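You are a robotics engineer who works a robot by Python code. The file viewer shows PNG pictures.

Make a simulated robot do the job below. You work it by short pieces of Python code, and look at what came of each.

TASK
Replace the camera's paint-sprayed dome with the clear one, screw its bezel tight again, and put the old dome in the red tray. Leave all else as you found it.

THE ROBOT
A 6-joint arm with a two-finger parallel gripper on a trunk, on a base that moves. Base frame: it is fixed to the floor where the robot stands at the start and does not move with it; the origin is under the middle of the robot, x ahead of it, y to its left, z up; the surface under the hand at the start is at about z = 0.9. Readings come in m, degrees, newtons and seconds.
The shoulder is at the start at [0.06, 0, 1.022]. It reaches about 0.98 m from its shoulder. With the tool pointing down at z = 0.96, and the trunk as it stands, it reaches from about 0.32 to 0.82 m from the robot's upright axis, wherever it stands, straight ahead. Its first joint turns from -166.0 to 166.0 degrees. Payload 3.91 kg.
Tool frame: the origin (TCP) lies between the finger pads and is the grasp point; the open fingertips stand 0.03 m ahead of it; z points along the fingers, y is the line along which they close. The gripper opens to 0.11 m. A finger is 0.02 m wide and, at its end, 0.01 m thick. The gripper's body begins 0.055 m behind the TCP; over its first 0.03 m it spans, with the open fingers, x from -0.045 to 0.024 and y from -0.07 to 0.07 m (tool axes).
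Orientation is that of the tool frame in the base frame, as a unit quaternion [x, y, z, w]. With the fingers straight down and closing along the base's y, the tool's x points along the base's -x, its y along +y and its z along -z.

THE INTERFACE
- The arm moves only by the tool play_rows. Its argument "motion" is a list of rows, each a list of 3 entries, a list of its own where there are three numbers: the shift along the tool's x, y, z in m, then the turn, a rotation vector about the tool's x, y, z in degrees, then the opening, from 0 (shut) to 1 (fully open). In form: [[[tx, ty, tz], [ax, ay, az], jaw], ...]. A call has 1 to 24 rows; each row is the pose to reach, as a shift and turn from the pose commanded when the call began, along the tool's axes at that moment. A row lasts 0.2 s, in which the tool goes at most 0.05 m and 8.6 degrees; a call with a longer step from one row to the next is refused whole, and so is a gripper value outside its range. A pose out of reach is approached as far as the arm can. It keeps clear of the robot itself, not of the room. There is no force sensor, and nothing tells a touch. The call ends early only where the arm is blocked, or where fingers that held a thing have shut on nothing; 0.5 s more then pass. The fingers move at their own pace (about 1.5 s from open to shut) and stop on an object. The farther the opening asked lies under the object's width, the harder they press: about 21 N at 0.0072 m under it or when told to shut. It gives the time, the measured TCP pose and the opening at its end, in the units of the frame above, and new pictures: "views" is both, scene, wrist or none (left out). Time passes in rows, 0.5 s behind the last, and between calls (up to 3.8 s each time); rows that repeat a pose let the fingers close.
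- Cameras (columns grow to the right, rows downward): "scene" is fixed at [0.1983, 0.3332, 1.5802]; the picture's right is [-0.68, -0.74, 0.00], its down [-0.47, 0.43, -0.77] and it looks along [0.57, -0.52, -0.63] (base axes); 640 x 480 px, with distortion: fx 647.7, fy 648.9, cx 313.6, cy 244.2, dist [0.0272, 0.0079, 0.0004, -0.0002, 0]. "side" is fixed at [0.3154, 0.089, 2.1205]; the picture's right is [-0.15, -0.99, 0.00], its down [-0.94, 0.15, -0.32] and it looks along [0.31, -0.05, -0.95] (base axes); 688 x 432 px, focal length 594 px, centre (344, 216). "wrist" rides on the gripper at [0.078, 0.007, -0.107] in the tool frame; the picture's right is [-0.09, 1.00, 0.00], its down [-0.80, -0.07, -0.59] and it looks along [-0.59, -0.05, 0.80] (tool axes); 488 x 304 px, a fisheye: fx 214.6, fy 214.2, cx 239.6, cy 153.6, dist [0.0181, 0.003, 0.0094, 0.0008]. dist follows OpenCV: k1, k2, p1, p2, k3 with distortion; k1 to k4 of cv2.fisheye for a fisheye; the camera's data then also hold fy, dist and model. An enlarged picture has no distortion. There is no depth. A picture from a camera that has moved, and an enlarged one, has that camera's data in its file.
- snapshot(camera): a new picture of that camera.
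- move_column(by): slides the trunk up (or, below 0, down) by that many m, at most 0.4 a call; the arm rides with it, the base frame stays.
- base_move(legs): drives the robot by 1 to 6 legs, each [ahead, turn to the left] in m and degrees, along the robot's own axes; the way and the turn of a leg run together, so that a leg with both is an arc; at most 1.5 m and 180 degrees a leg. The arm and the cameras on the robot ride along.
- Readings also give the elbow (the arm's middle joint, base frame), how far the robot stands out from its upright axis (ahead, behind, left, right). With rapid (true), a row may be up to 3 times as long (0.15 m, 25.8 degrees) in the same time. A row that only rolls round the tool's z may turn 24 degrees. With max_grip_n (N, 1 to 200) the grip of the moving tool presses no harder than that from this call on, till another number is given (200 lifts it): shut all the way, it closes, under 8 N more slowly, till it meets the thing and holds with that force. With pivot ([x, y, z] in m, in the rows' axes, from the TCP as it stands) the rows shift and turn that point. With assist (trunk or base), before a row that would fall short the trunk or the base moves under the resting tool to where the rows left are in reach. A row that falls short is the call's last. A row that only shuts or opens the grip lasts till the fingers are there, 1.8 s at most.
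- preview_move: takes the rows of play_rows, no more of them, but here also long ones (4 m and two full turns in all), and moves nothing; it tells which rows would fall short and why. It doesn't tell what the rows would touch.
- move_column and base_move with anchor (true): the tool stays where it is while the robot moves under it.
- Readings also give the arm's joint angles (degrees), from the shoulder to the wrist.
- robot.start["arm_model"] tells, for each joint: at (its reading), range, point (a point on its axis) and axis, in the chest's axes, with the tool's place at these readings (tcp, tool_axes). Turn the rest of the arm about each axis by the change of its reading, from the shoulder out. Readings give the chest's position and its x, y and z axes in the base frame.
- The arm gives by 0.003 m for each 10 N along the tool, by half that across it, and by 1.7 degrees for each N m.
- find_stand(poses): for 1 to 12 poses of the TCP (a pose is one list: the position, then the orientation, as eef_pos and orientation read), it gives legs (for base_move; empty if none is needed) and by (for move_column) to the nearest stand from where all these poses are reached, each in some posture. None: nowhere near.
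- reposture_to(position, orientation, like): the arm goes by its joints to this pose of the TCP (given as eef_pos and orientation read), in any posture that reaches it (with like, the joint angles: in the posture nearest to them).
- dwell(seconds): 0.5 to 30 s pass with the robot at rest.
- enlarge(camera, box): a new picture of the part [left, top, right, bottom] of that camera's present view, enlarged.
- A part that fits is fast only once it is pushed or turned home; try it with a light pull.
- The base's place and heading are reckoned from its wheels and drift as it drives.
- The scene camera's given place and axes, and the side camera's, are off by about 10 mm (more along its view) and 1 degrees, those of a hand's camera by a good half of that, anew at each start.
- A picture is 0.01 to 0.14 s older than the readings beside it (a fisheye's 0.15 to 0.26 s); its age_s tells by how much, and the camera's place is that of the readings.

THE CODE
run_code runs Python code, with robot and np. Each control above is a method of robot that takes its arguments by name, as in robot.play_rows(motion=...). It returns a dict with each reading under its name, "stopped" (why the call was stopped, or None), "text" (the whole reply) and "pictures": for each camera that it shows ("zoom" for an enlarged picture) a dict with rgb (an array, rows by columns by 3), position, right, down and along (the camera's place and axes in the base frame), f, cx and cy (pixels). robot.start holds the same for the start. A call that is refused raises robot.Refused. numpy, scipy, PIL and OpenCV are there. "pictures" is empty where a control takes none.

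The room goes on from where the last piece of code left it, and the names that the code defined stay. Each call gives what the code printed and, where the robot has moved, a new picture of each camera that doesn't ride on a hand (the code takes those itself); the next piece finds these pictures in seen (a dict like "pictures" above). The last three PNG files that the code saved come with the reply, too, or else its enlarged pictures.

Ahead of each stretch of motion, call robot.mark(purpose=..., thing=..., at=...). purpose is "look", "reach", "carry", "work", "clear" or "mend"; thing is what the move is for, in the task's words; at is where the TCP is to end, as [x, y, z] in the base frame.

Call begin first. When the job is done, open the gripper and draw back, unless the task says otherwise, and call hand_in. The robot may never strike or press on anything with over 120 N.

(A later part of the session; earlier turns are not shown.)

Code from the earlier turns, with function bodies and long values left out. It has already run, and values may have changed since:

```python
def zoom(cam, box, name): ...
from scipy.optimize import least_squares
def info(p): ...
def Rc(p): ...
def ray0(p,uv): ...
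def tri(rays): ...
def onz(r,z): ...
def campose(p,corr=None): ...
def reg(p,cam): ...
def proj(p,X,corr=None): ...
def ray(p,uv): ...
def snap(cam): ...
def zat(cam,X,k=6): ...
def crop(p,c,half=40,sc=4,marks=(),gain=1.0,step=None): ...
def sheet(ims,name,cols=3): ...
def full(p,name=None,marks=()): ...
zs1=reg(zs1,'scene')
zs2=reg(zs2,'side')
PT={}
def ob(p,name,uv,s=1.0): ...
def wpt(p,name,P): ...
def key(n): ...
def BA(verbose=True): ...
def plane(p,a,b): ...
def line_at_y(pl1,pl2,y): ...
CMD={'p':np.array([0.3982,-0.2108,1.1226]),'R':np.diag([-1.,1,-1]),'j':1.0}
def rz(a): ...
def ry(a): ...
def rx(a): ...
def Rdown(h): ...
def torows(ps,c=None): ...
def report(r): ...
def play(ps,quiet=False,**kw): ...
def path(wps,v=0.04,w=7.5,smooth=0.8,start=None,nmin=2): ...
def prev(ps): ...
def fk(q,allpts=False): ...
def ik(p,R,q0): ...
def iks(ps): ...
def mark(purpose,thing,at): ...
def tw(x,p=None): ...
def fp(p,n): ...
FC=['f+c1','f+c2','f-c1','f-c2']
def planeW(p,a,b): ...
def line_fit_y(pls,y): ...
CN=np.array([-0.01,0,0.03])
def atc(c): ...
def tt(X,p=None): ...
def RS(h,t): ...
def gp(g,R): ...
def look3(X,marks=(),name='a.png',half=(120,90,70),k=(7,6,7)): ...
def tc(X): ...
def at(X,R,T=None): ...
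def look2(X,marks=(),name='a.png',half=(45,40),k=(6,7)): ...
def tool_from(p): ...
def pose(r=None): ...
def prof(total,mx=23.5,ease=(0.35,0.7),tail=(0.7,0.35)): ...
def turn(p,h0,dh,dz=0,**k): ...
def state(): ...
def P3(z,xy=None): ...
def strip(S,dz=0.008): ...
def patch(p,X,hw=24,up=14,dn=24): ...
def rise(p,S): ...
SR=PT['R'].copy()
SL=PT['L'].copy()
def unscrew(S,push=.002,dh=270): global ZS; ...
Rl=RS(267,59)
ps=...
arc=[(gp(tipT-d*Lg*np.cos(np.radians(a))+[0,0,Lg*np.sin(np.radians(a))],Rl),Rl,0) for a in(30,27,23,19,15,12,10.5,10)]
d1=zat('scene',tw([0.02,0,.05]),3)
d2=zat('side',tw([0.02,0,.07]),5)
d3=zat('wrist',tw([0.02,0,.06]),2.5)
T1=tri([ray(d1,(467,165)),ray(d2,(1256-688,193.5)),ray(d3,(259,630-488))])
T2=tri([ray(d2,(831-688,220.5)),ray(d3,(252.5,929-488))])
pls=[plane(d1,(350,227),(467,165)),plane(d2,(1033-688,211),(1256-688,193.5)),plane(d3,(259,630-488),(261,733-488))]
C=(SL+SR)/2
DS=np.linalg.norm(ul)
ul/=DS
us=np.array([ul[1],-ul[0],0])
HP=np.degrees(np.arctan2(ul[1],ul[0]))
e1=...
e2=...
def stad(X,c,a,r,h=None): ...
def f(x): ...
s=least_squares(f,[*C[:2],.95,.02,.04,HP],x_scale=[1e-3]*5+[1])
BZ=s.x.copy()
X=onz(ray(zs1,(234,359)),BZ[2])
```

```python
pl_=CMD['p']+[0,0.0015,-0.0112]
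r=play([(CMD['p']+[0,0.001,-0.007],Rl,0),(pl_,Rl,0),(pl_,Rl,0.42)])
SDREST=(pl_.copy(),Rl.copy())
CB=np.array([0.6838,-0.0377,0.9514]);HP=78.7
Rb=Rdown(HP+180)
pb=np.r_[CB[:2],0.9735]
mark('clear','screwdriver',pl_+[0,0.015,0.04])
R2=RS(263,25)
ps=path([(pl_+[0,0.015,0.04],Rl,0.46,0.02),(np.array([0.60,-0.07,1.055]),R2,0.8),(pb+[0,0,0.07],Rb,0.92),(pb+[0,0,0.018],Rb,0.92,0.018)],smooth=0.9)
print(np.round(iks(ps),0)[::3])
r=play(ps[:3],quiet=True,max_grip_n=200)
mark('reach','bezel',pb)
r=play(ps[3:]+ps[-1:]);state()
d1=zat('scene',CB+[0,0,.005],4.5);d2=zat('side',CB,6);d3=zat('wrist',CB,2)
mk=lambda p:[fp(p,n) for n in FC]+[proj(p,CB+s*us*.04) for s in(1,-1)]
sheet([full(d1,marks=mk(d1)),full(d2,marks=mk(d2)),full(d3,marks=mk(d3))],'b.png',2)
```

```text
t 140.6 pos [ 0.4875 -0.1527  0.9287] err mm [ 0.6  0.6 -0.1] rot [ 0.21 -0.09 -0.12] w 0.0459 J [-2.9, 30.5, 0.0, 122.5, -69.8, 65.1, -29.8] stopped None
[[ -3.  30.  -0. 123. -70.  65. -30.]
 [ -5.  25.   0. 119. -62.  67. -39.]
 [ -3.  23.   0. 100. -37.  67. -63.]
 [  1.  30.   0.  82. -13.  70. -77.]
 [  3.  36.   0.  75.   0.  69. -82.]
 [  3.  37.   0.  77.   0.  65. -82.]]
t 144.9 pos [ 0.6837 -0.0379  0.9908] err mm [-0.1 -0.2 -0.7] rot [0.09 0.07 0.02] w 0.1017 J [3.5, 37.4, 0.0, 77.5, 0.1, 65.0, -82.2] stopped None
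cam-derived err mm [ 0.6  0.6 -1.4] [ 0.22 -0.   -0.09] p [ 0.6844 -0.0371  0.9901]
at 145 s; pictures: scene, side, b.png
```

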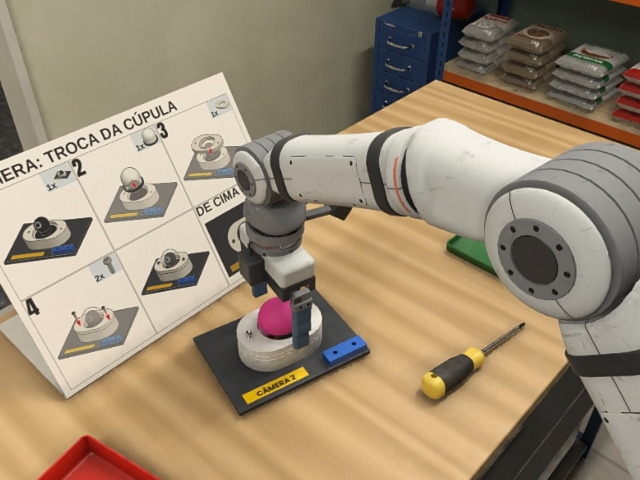

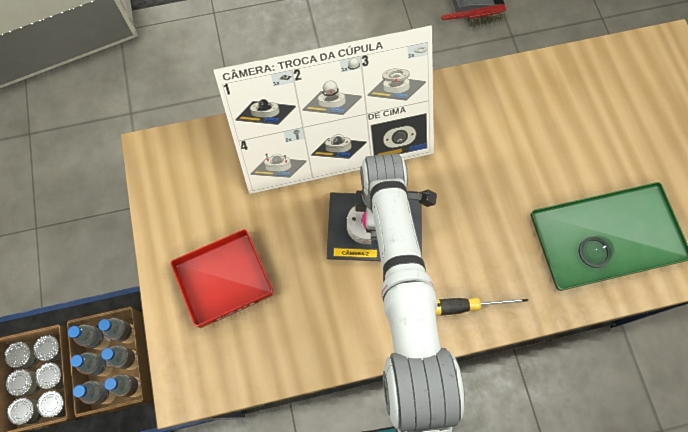

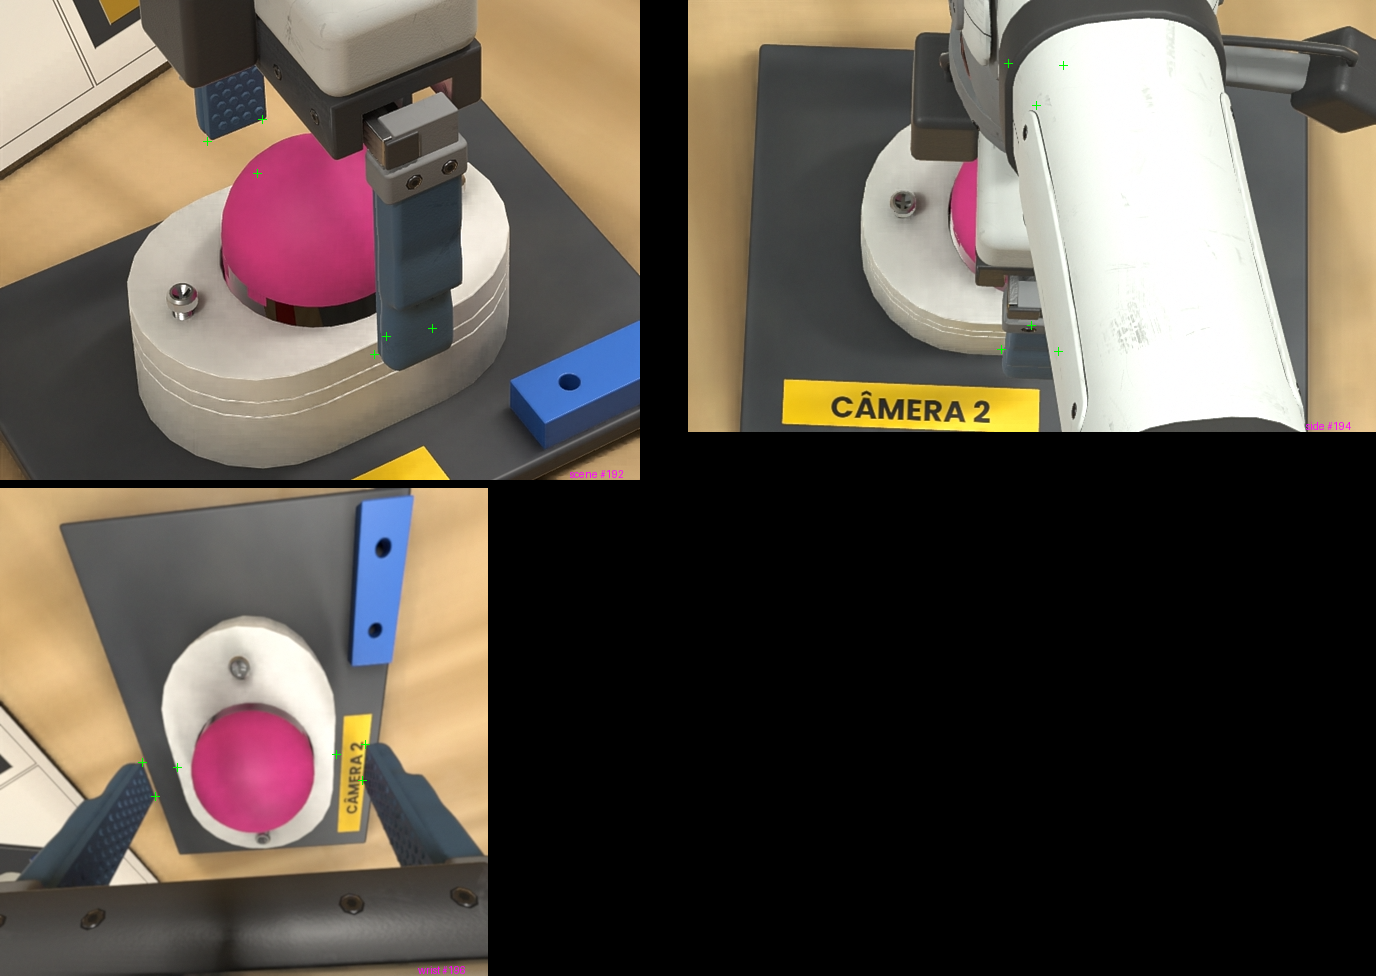

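```python
ob(d3,'hR',(383,547.5-488),.7);ob(d3,'hL',(375,630-488),.7);ob(d3,'y2',(343.5,715.5-488),.7);ob(d3,'y3',(371.5,714-488),.7);ob(d3,'y1',(338,831.5-488),.7);ob(d3,'y4',(360.5,830.5-488),.7)
ob(d1,'f-c1',(211,138),1.5);ob(d1,'f-c2',(266,117),1.5);ob(d1,'f+b1',(414.5,182),1);ob(d1,'f+b2',(450,165.5),1);ob(d2,'f+b1',(1029-688,328),1)
BA()
s=least_squares(f,BZ,x_scale=[1e-3]*5+[1]);print(s.x,np.std(s.fun));BZ=s.x.copy()
```

```text
scene [-10.3478   4.4874  -4.628 ] [0.6653 0.0907 0.3646]
side [-3.9102 -1.1354  0.5714] [0.18   0.2718 0.3222]
wrist [ 7.4288 -0.4995  5.4851] [-0.0835  0.4959  0.2243]
L [0.6934 0.0075 0.9548] [0.4 0.4 0.7]
R [ 0.6752 -0.0824  0.9547] [0.3 0.4 0.7]
fb1 [-0.0055  0.0165 -0.0489] [0.2 0.5 0.9]
fb2 [ 0.0055  0.0165 -0.0489] [0.2 0.5 0.9]
fc1 [-0.0096  0.001   0.0298] [0.1 0.1 0.3]
fc2 [0.0096 0.001  0.0298] [0.1 0.1 0.3]
hL [ 0.6138 -0.0739  0.9226] [0.4 0.3 0.7]
hR [ 0.6076 -0.1034  0.9226] [0.3 0.3 0.7]
p1 [0.7763 0.0453 0.9116] [1.1 0.9 0.9]
p2 [ 0.7364 -0.1497  0.9115] [1.1 1.  0.9]
p3 [0.6307 0.0755 0.9115] [1.  0.9 0.9]
p4 [ 0.5913 -0.1196  0.9115] [0.9 0.9 0.9]
s1 [ 0.9849 -0.1879  1.1648] [2.7 1.7 2.8]
s2 [0.804  0.2181 0.9064] [2.3 1.2 3.2]
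s3 [ 0.8332 -0.1972  0.9063] [2.2 1.7 3.2]
s4 [ 0.8922 -0.0527  1.0259] [2.6 1.5 3.4]
s5 [0.8809 0.0814 1.0295] [2.6 1.2 3.3]
sdhole [ 0.6474 -0.4544  0.9358] [0.5 0.8 1.5]
sdtip [ 0.633  -0.6427  0.9124] [0.7 1.5 1.5]
t_tip0 [ 0.0982 -0.0131  0.1452] [0.5 0.5 1. ]
y1 [0.6504 0.0564 0.9116] [0.5 0.5 0.7]
y2 [ 0.6324 -0.0322  0.9116] [0.4 0.4 0.7]
y3 [ 0.6169 -0.0288  0.9116] [0.4 0.4 0.7]
y4 [0.6347 0.0596 0.9116] [0.5 0.5 0.7]
cost 20.23871418566433
[ 0.684  -0.0371  0.951   0.0203  0.0398 79.4682] 0.36210163406533097
at 145 s; pictures: none, as the robot has not moved
```

```python
SR=PT['R'].copy();SL=PT['L'].copy();CB=np.r_[((SR+SL)/2)[:2],0.951];HP=78.6;Rb=Rdown(HP+180)
pb=np.r_[CB[:2]-[0.0002,0.0002],0.9740]
r=play([(pb+[0,0,.009],Rb,0.88),(pb+[0,0,.002],Rb,0.83),(pb,Rb,0.80),(pb,Rb,0)]);state()
e0=zat('scene',CB+[0,0,.005],5)
mark('carry','bezel',[0.66,-0.245,0.934])
r=play([(pb+[0,0,z],Rb,0) for z in(.002,.005,.007,.0075)]);state()
d1=zat('scene',CB+[0,0,.005],5);d3=zat('wrist',SR,4)
sheet([full(e0),full(d1),full(d3)],'b.png',3)
```

```text
t 146.8 pos [ 0.6849 -0.0379  0.9736] err mm [ 0.8 -0.3 -0.4] rot [0.09 0.07 0.12] w 0.0789 J [3.5, 38.4, 0.0, 78.5, 0.1, 63.1, -82.2] stopped None
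cam-derived err mm [-0.1  1.7 -0.2] [ 0.11 -0.07  0.15] p [ 0.684  -0.0359  0.9738]
t 147.9 pos [ 0.6838 -0.0365  0.9802] err mm [-0.3  1.1 -1.3] rot [0.09 0.07 0.12] w 0.0789 J [3.4, 37.9, 0.0, 78.0, 0.1, 64.0, -82.2] stopped None
cam-derived err mm [-0.5  1.1 -0. ] [ 0.1  -0.04  0.11] p [ 0.6836 -0.0365  0.9815]
at 148 s; pictures: scene, side, b.png
```

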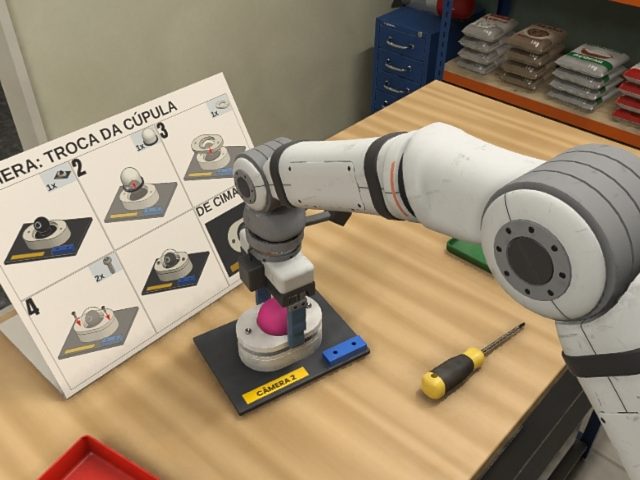

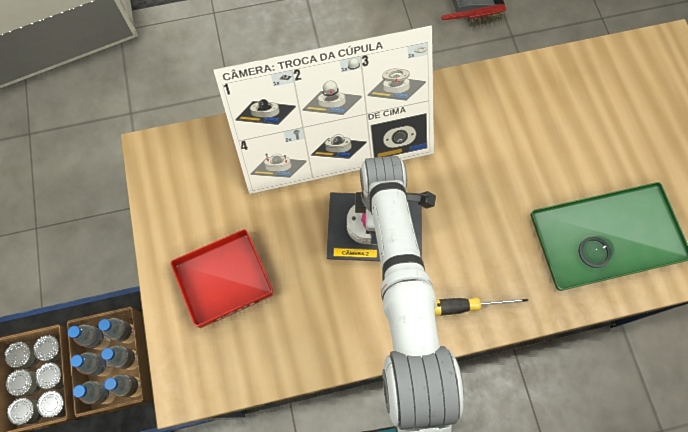

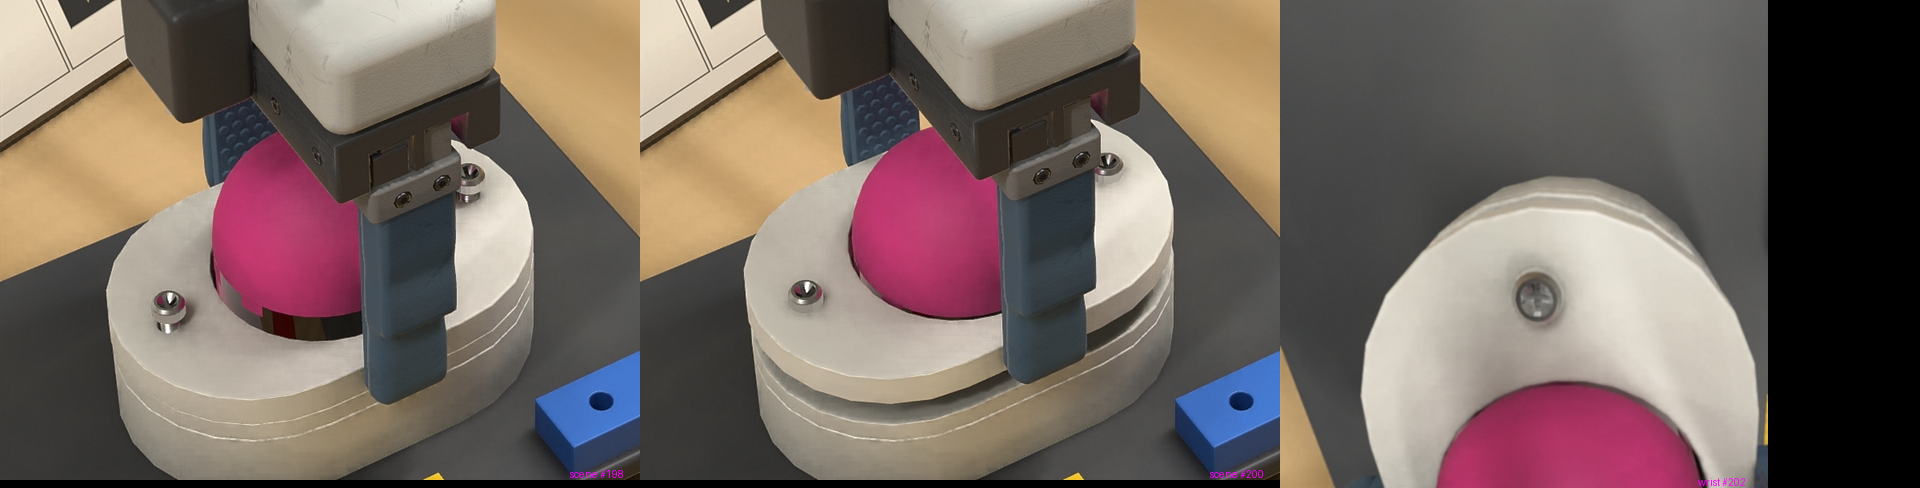

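```python
pt_=np.array([0.655,-0.235,0.9325])
ps=path([(pb+[0,0,.03],Rb,0,0.012),(pb+[0,0,.085],Rb,0,0.022),(pt_+[0.005,0.03,.115],Rb,0,0.035),(pt_+[0,0,.02],Rb,0,0.028),(pt_,Rb,0,0.006)],smooth=0.8)
r=play(ps);state()
d1=zat('scene',pt_-[0,0,.025],5);d3=zat('wrist',pt_-[0,0.02,.025],2.5)
sheet([full(d1),full(d3)],'b.png',3)
```

```text
t 151.9 pos [ 0.6552 -0.2345  0.9327] err mm [0.2 0.5 0.2] rot [0.09 0.07 0.12] w 0.0789 J [21.6, 42.8, 0.0, 77.0, 0.1, 60.1, -100.3] stopped None
cam-derived err mm [ 0.1  0.9 -0.5] [0.11 0.09 0.07] p [ 0.6551 -0.2341  0.932 ]
at 152 s; pictures: scene, side, b.png
```

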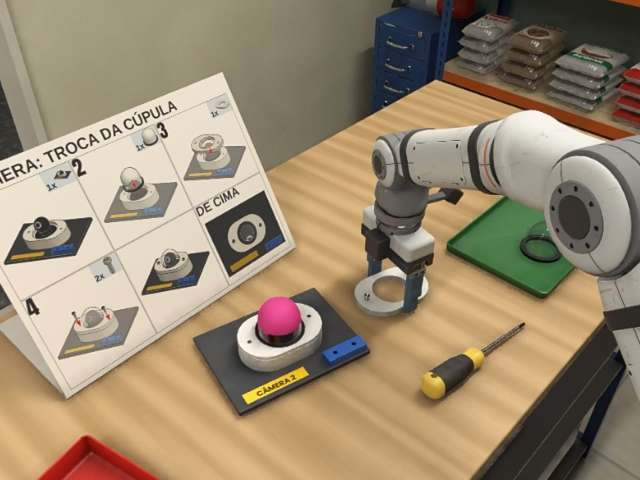

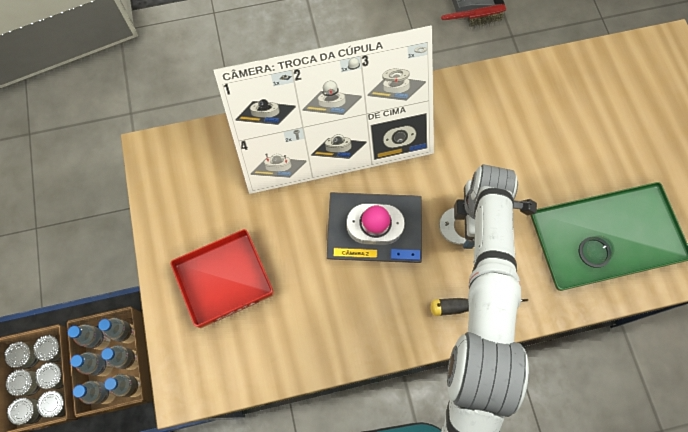

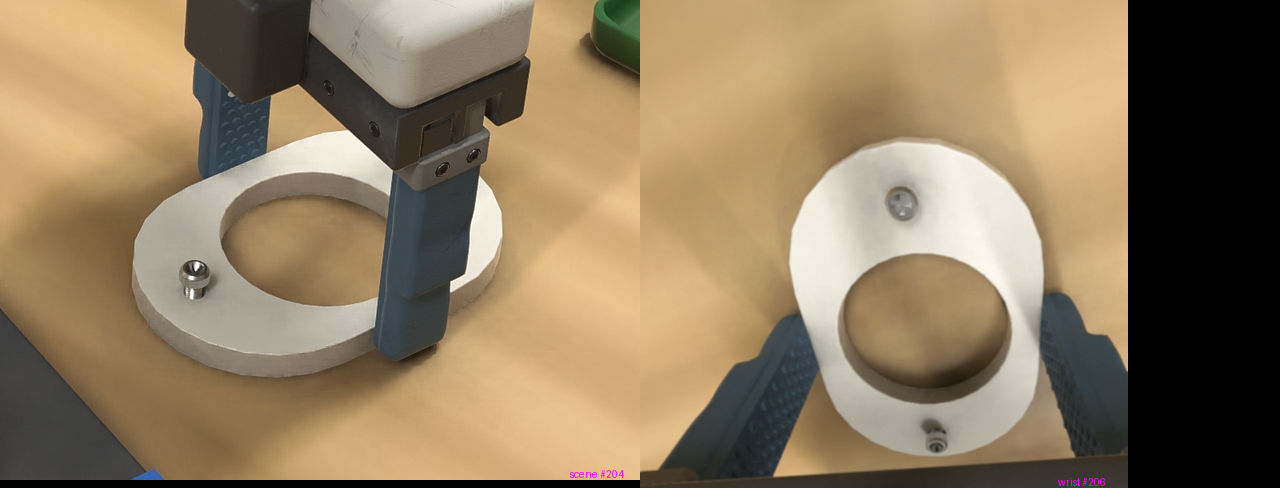

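```python
WB0=d3
e1_=zat('scene',CB,6);e2_=zat('side',CB,8);e3=zat('scene',[0.565,-0.48,0.925],7);e4=zat('side',[0.565,-0.48,0.925],10)
sheet([full(e1_),full(e2_),full(e3),full(e4)],'b.png',2)
```

```text
at 152 s; pictures: b.png
```

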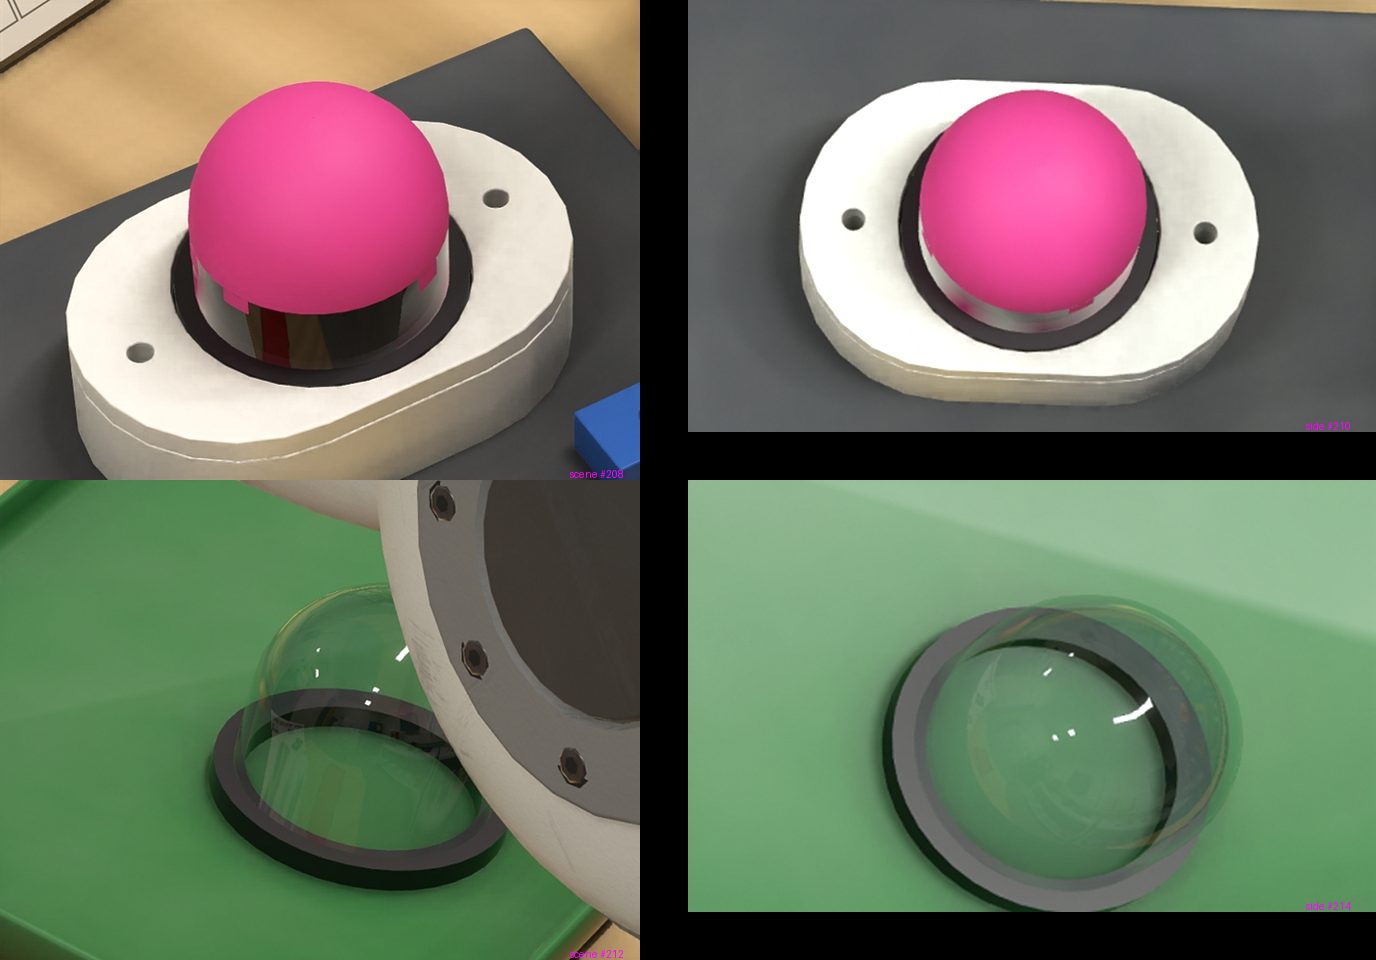

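```python
HLb,e=tri([ray(e1_,(140,352.5)),ray(e2_,(853-688,219))]);HRb,e2x=tri([ray(e1_,(496,198)),ray(e2_,(1205.5-688,233))]);print(HLb,HRb,e,e2x,(HLb+HRb)/2)
ce=[(e4,(892-688,745-480)),(e4,(905-688,680-480)),(e4,(953-688,627-480)),(e4,(1020-688,606-480)),(e4,(912-688,820-480)),(e4,(975-688,888-480)),(e4,(1210-688,775-480)),(e4,(1180-688,862-480)),(e3,(213,752-480)),(e3,(240,706-480)),(e3,(310,688-480)),(e3,(250,817-480)),(e3,(330,860-480)),(e3,(420,870-480)),(e3,(490,843-480))]
s=least_squares(lambda x:[(np.linalg.norm(onz(ray(p,uv),x[2])-x[:3])-x[3])*1000 for p,uv in ce],[.565,-.48,.91,.033],x_scale=1e-3);print(s.x,np.round(s.fun,1));CD=s.x[:3].copy()
mark('clear','bezel',pt_+[0,0,.06])
play([(pt_-[0,0,.0007],Rb,0),(pt_-[0,0,.0007],Rb,0.84)],quiet=True)
pd=np.r_[pb[:2],0.9755]
mark('reach','old dome',pd)
ps=path([(pt_+[0,0,.04],Rb,.84,0.02),(pt_+[0.012,0.09,.098],Rb,.8),(pd+[0,0,.045],Rb,.74),(pd,Rb,.66,0.014)],smooth=0.8)
r=play(ps+[(pd,Rb,0)],max_grip_n=12);state()
d1=zat('scene',CB,4);d3=zat('wrist',CB,2.5)
sheet([full(d1),full(d3)],'b.png',3);WD0=d3;SD0=d1
```

```text
[0.6935 0.0077 0.9404] [ 0.675  -0.0825  0.9405] [0.09, 0.09] [0.1, 0.1] [ 0.6843 -0.0374  0.9405]
[ 0.5546 -0.4864  0.9111  0.0335] [-0.4 -0.2  0.   0.3  0.1  0.6  0.1 -0.4 -0.2  0.5 -0.2 -0.5  0.3  0.4
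 -0.4]
t 157.1 pos [ 0.684  -0.0364  0.9754] err mm [-0.1  1.2 -0.1] rot [ 0.    0.   -0.05] w 0.0571 J [3.4, 38.4, 0.0, 78.2, 0.1, 63.5, -82.0] stopped None
cam-derived err mm [-0.1  1.4  1. ] [0.08 0.06 0.03] p [ 0.684  -0.0362  0.9765]
at 157 s; pictures: scene, side, b.png
```

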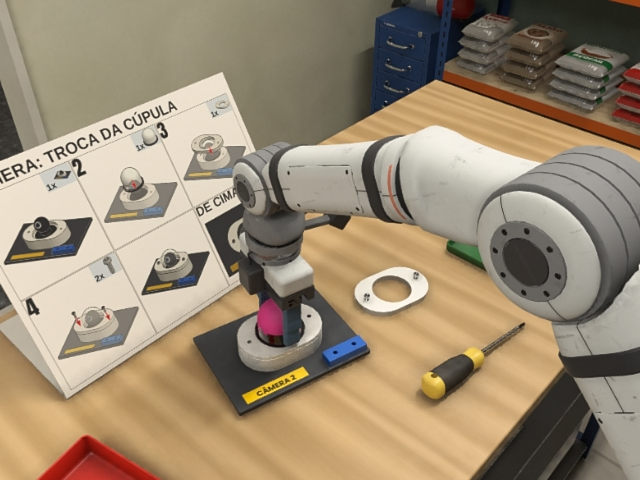

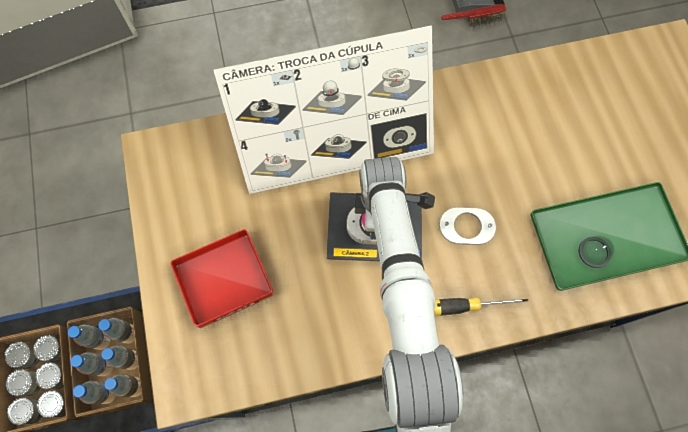

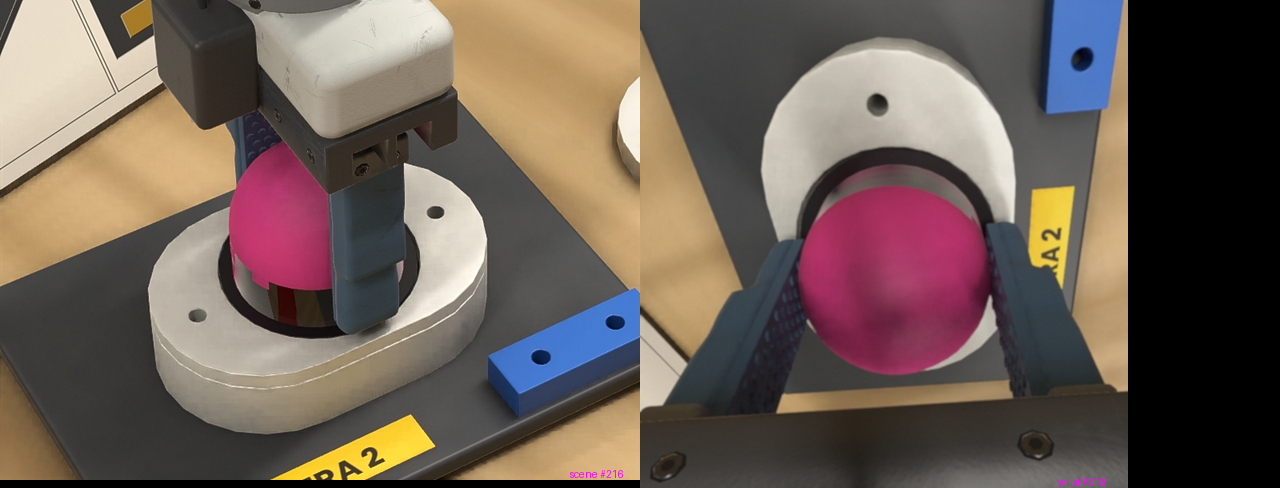

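```python
pp=np.array([0.555,0.125,0.9400])
mark('carry','old dome',pp)
ps=path([(pd+[0,0.0005,.012],Rb,0,0.007),(pd+[0,0.0005,.085],Rb,0,0.022),(pp+[0.02,-0.025,.10],Rb,0,0.036),(pp+[0,0,.02],Rb,0,0.028),(pp,Rb,0,0.008)],smooth=0.8)
r=play(ps);state()
d1=zat('scene',pp-[0,0,.02],4);e1_=zat('scene',CB,6);e2_=zat('side',CB,8)
sheet([full(d1),full(e1_),full(e2_)],'b.png',3)
```

```text
t 160.9 pos [0.5543 0.1242 0.9412] err mm [-0.7 -0.8  1.2] rot [ 0.    0.   -0.05] w 0.0571 J [-14.1, 26.1, 0.0, 105.7, 0.1, 48.3, -64.5] stopped None
cam-derived err mm [-0.5  0.1  1.6] [ 0.05  0.18 -0.09] p [0.5545 0.1251 0.9416]
at 161 s; pictures: scene, side
```

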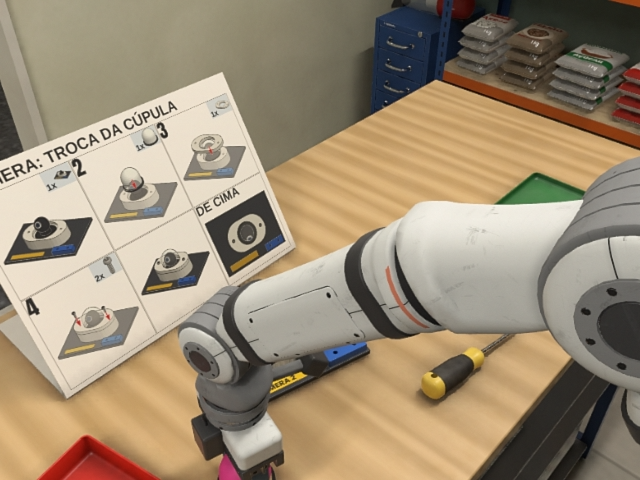

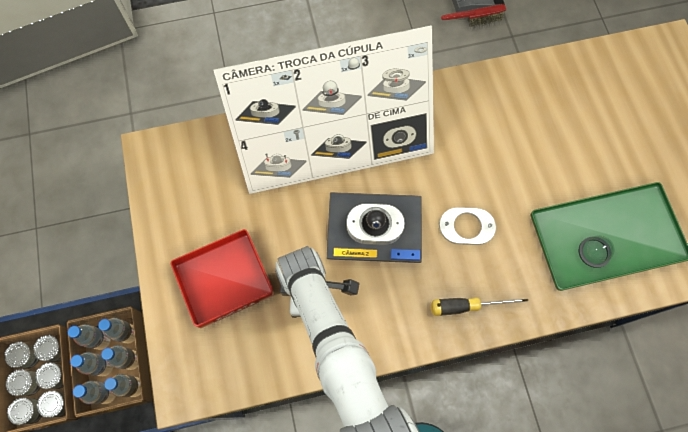

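```python
d3=zat('wrist',pp-[0,0,.02],2.5)
mark('clear','old dome',pp+[0,0,.06])
play([(pp+[0,0,.001],Rb,0.68)],quiet=True)
pc=np.r_[CD[:2],0.9455]
mark('reach','clear dome',pc)
ps=path([(pp+[0,0,.062],Rb,.72,0.025),(np.array([0.55,-0.18,1.045]),Rb,.78,.048),(pc+[0,0.0,.075],Rb,.8,.048),(pc+[0,0,.03],Rb,.8,0.02)],smooth=0.8)
r=play(ps+ps[-1:]);state()
d1=zat('scene',CD+[0,0,.02],6);d4=zat('wrist',CD+[0,0,.01],2.5)
circ=lambda c,r,n=12:[np.array(c)+r*np.array([np.cos(a),np.sin(a),0]) for a in np.linspace(0,2*np.pi,n,endpoint=False)]
sheet([full(d3),full(e2_),full(d4,marks=[proj(d4,x) for x in circ(CD,.0335)]),full(d1)],'c.png',2)
```

```text
t 166.0 pos [ 0.5551 -0.4869  0.9747] err mm [ 0.5 -0.5 -0.8] rot [ 0.16 -0.02  0.04] w 0.0867 J [44.5, 49.6, 0.0, 57.4, 0.0, 73.0, -123.3] stopped None
cam-derived err mm [ 0.1 -0.9 -0.4] [ 0.03 -0.05  0.09] p [ 0.5546 -0.4873  0.9751]
at 166 s; pictures: scene, side, c.png
```

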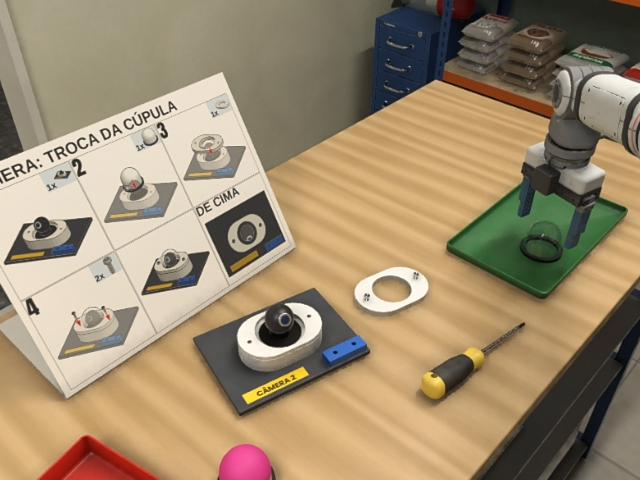

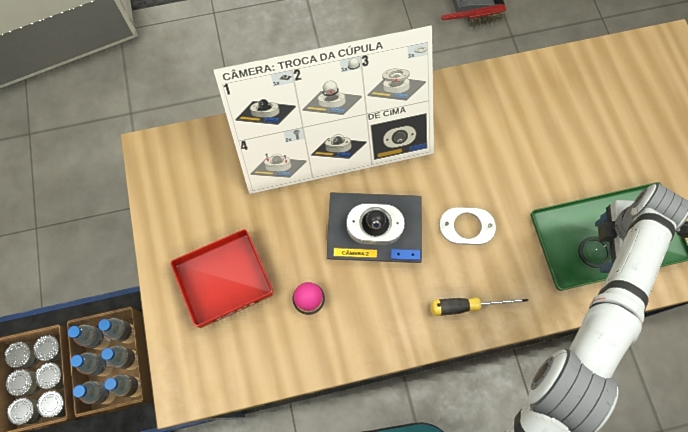

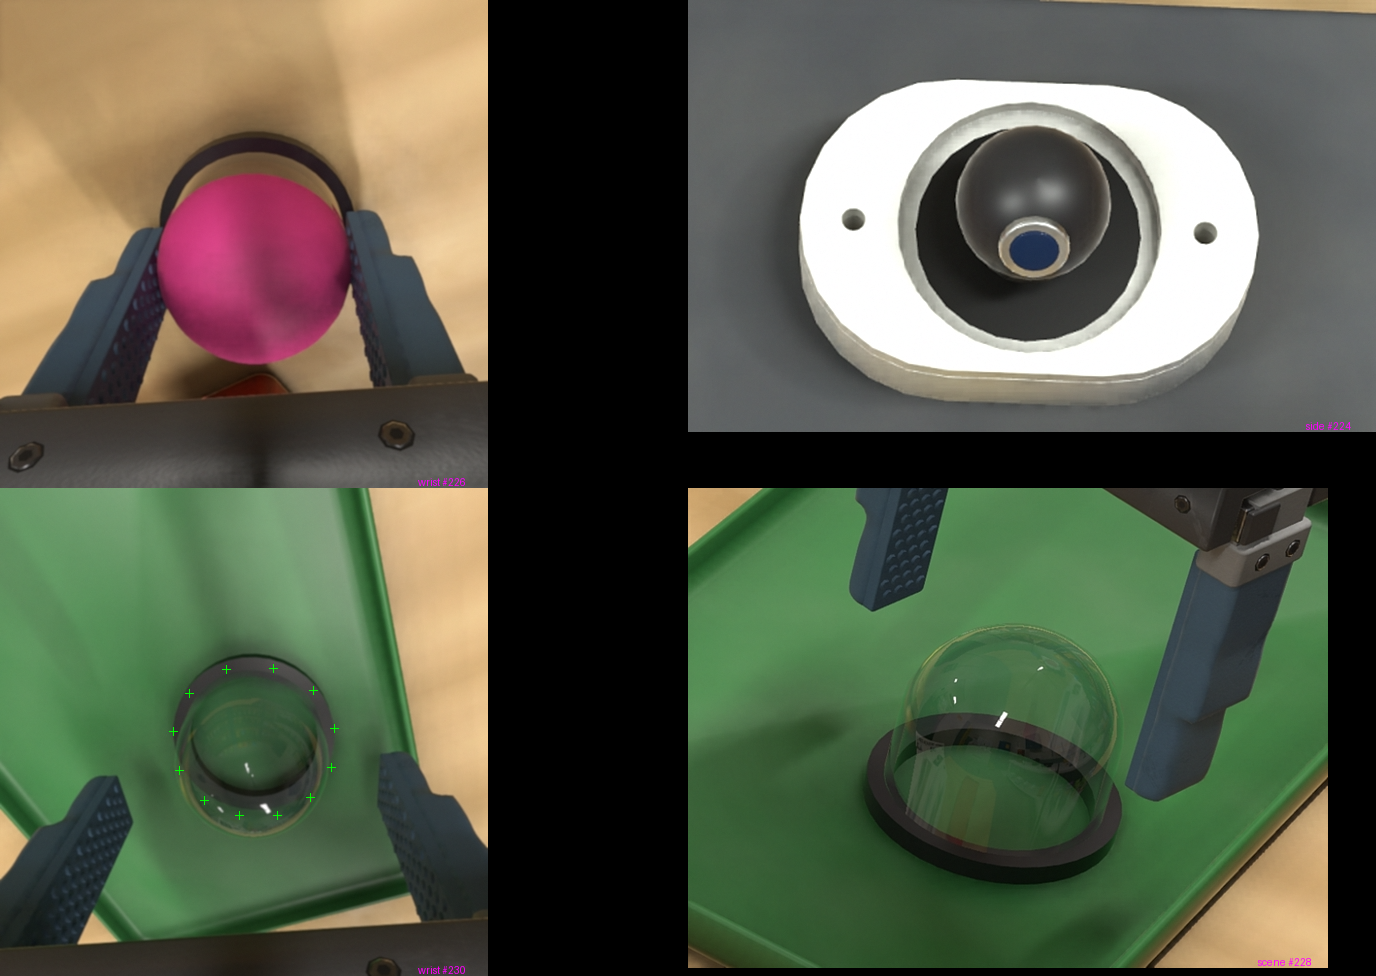

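```python
ce=[(d4,(250,169)),(d4,(173.5,240)),(d4,(335,240)),(d4,(200,187)),(d4,(305,189))]
s=least_squares(lambda x:[(np.linalg.norm(onz(ray(p,uv),.9095)[:2]-x[:2])-.0333)*1000 for p,uv in ce],[.555,-.488],x_scale=1e-3);print(s.x,np.round(s.fun,1))
pc=np.r_[s.x,0.9450]
BZs=zat('scene',pt_-[0,0,.02],6);BZt=zat('side',pt_-[0,0,.02],8)
r=play([(pc+[0,0,.02],Rb,.76),(pc+[0,0,.008],Rb,.70),(pc+[0,0,.002],Rb,.66),(pc,Rb,.63),(pc,Rb,0)]);state()
d3=zat('wrist',tw(tt(CB,WD0)),2.5)
c0=tt([0.6843,-0.0374,0.9405],WD0);print(c0)
mk=lambda p:[proj(p,tw(x,p)) for x in circ(c0,.0333,24)]
sheet([crop(WD0,(250,240),130,2.5,mk(WD0),1.4),crop(d3,(250,240),130,2.5,mk(d3),1.4)],'a.png')
```

```text
[ 0.5539 -0.4889] [ 0.2 -0.2  0.1  0.2 -0.3]
t 168.0 pos [ 0.5548 -0.4874  0.945 ] err mm [0.9 1.5 0. ] rot [ 0.16 -0.02  0.04] w 0.0567 J [44.7, 51.1, 0.0, 59.2, 0.1, 69.7, -123.4] stopped None
cam-derived err mm [-0.3 -0.2  0.3] [0.09 0.11 0.07] p [ 0.5537 -0.489   0.9453]
[ 0.0012 -0.0006  0.036 ]
at 168 s; pictures: scene, side, a.png
```

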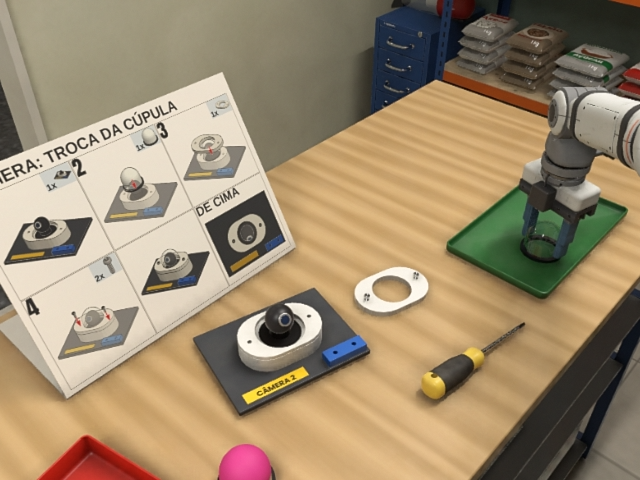

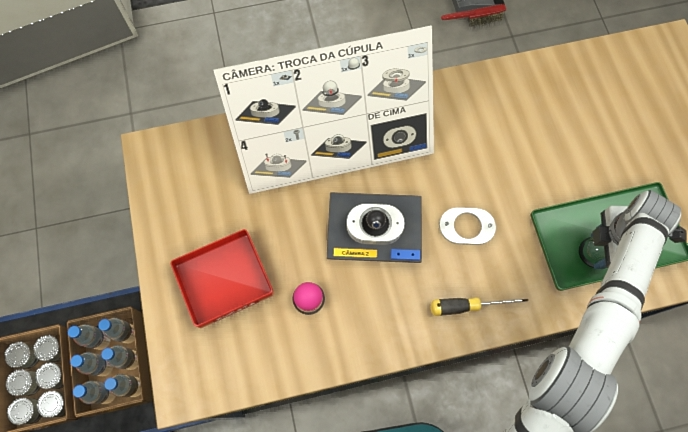

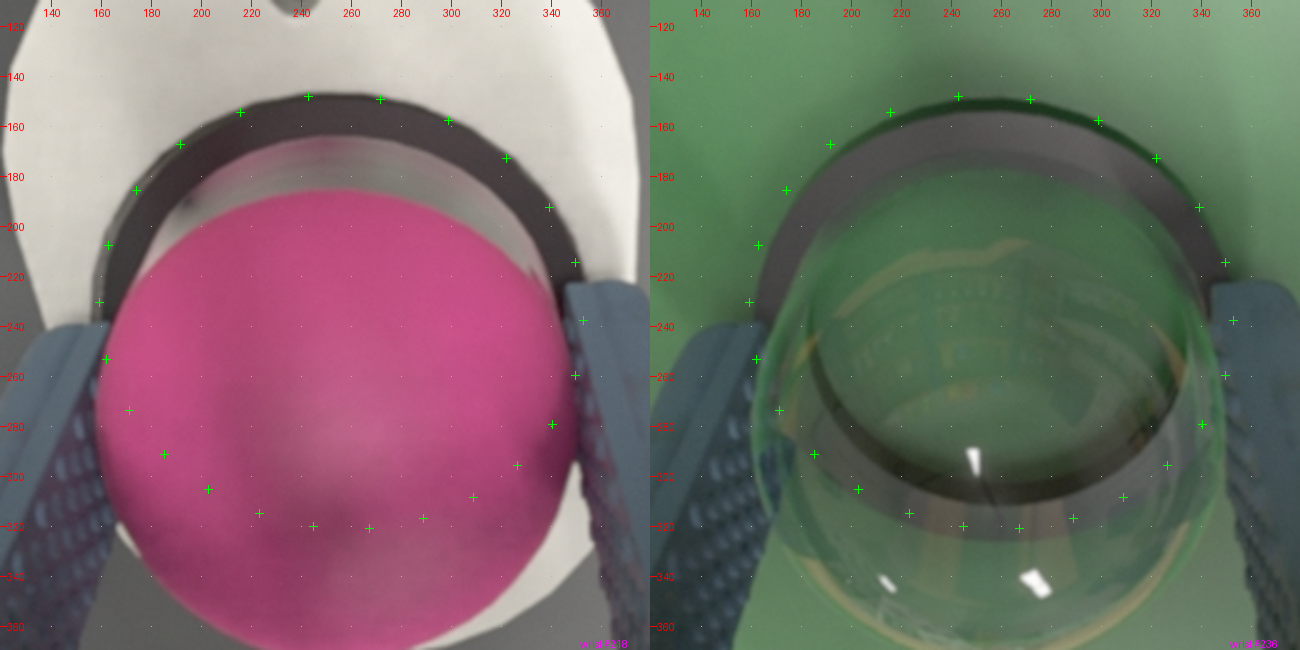

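```python
cD=np.array([-0.0007,-0.0003,0.036]);SEAT=np.array([0.6843,-0.0374,0.9405])
pe=SEAT-Rb@cD-[0,0.0005,0];print(pe)
mark('carry','clear dome',pe)
ps=path([(pc+[0,0,.04],Rb,0,0.018),(pc+[0.035,0.12,.115],Rb,0,0.04),(pe+[0,0,.095],Rb,0,0.04),(pe+[0,0,.06],Rb,0,0.016),(pe+[0,0,.0095],Rb,0,0.014)],smooth=0.8)
r=play(ps+ps[-1:]);state()
d3=zat('wrist',tw(cD),2.5);d1=zat('scene',CB,6)
sheet([crop(d3,(250,220),150,2.2,[proj(d3,tw(x)) for x in circ(cD,.033,12)],1.4),crop(d1,(320,270),180,1.8,[proj(d1,x) for x in circ(SEAT+[0,0,tw(cD)[2]-SEAT[2]],.033,24)],1.4)],'a.png')
print(tw(cD)-SEAT, proj(d3,HRb))
```

```text
[ 0.6839 -0.0385  0.9765]
t 172.9 pos [ 0.6855 -0.0373  0.9856] err mm [ 1.6  1.2 -0.4] rot [ 0.16 -0.02  0.04] w 0.0566 J [3.5, 37.8, 0.0, 77.5, 0.1, 64.7, -82.3] stopped None
cam-derived err mm [-0.2  0.8 -0.2] [0.06 0.09 0.22] p [ 0.6837 -0.0377  0.9858]
[-0.0002  0.0003  0.0093] [238.8112 118.8718]
at 173 s; pictures: scene, side, a.png
```

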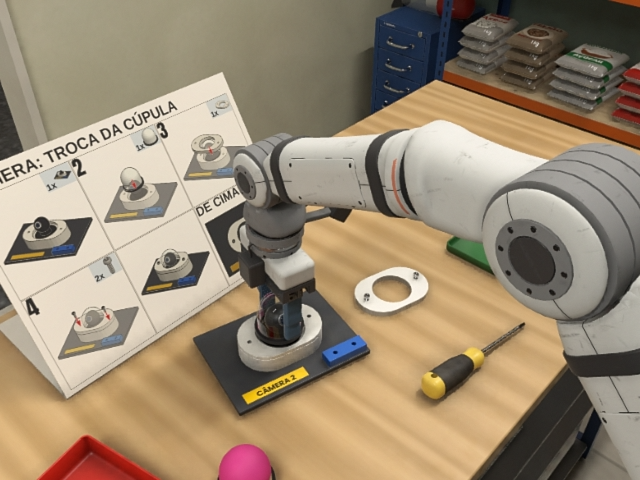

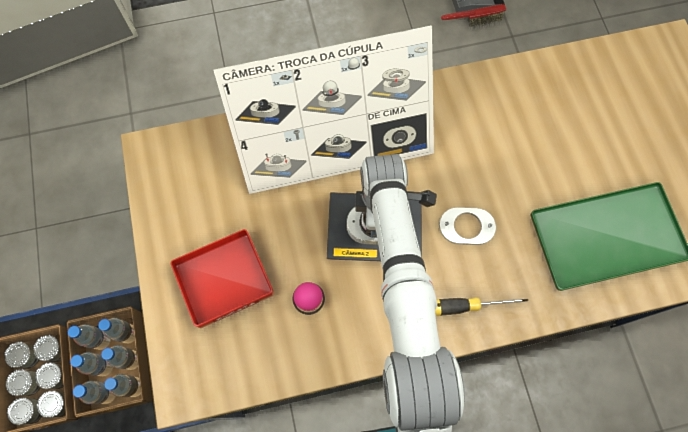

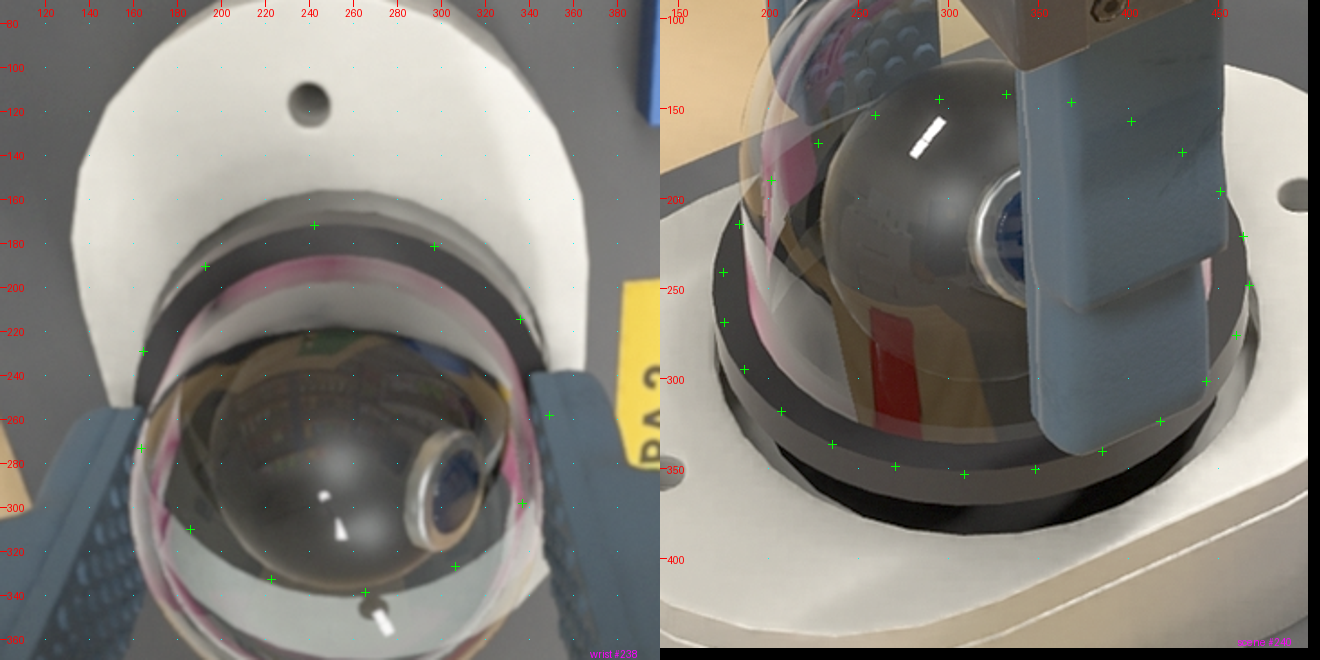

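```python
pe=pe+[-0.0003,-0.0007,0]
r=play([(pe+[0,0,z],Rb,0) for z in(.0075,.005,.002,-.0005,-.0015,-.0015)]);state()
d3=zat('wrist',tw(cD),2.5);d1=zat('scene',CB,6)
sheet([crop(d3,(250,220),150,2.2,[],1.4),crop(d1,(320,270),180,1.8,[proj(d1,x) for x in circ(SEAT,.0334,24)],1.4)],'a.png')
```

```text
t 174.3 pos [ 0.6833 -0.038   0.9803] err mm [-0.3  1.2  5.3] rot [0.19 0.31 0.12] w 0.0567 J [3.6, 38.2, 0.0, 77.9, 0.1, 64.1, -82.3] stopped None
cam-derived err mm [1.3 1.4 4.7] [ 0.14  0.25 -0.01] p [ 0.6849 -0.0378  0.9797]
at 174 s; pictures: scene, side, a.png
```

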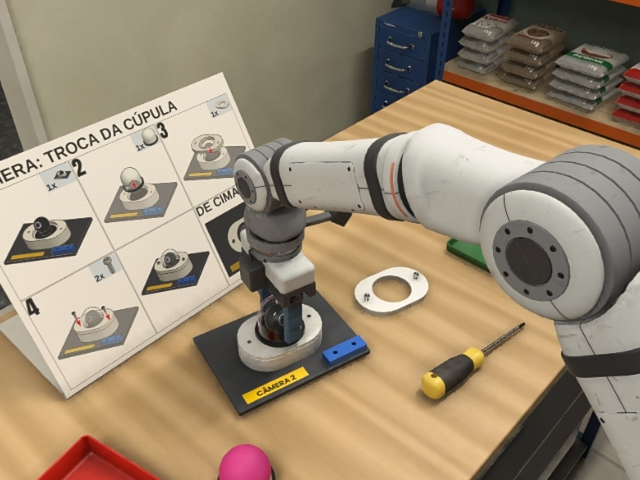

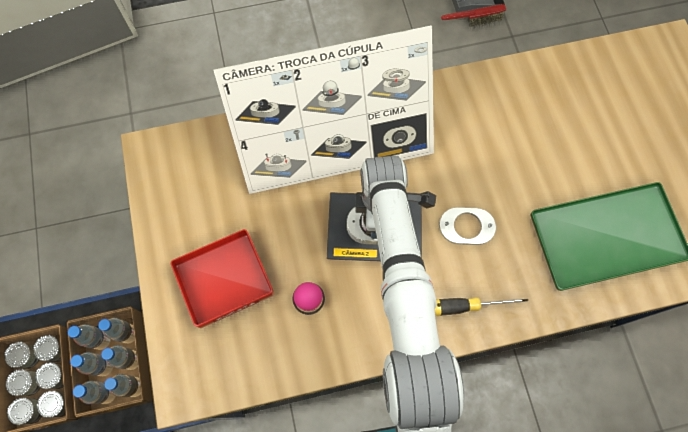

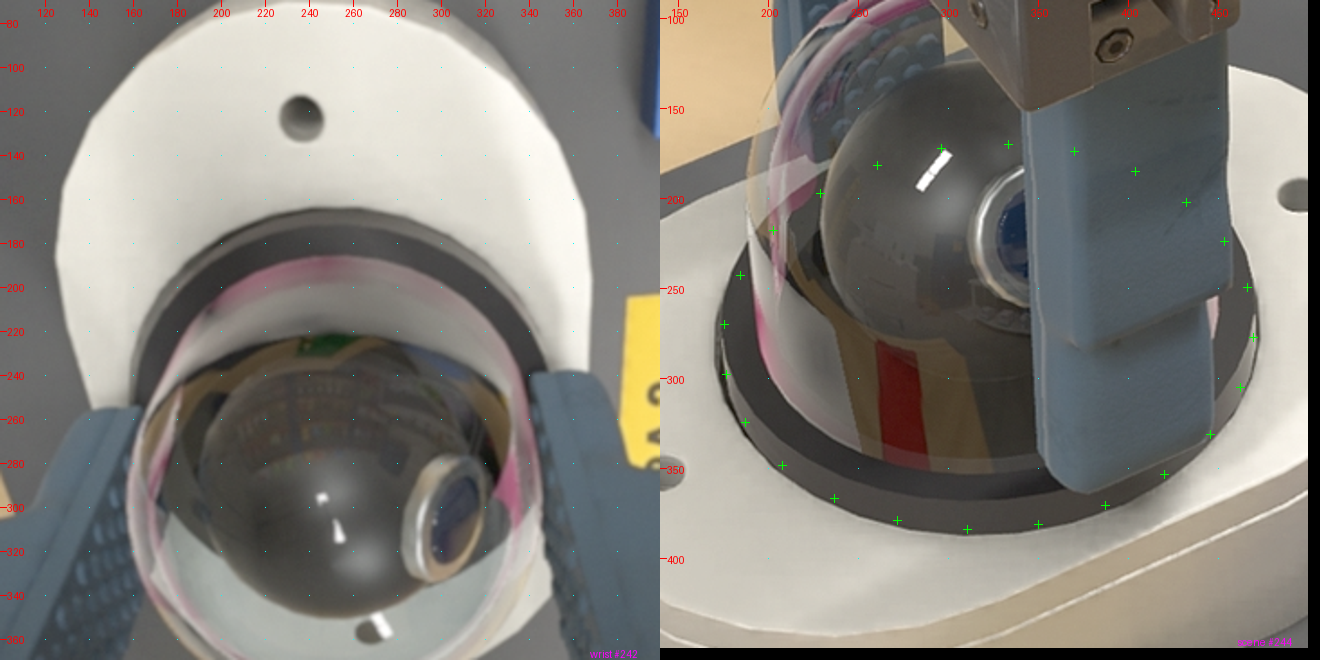

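```python
w1=zat('wrist',SEAT-ul*.028+us*.018,7);w2=zat('wrist',SEAT-ul*.028-us*.018,7);s1=zat('side',SEAT+ul*.03,12)
sheet([crop(w1,(244,244),244,1,[],1.6),crop(w2,(244,244),244,1,[],1.6),crop(s1,(344,216),216,1.13,[],1.4),crop(d1,(190,300),60,4,[],1.6),crop(d1,(310,370),60,4,[],1.6),crop(d1,(450,280),60,4,[],1.6)],'a.png')
```

```text
at 174 s; pictures: a.png
```

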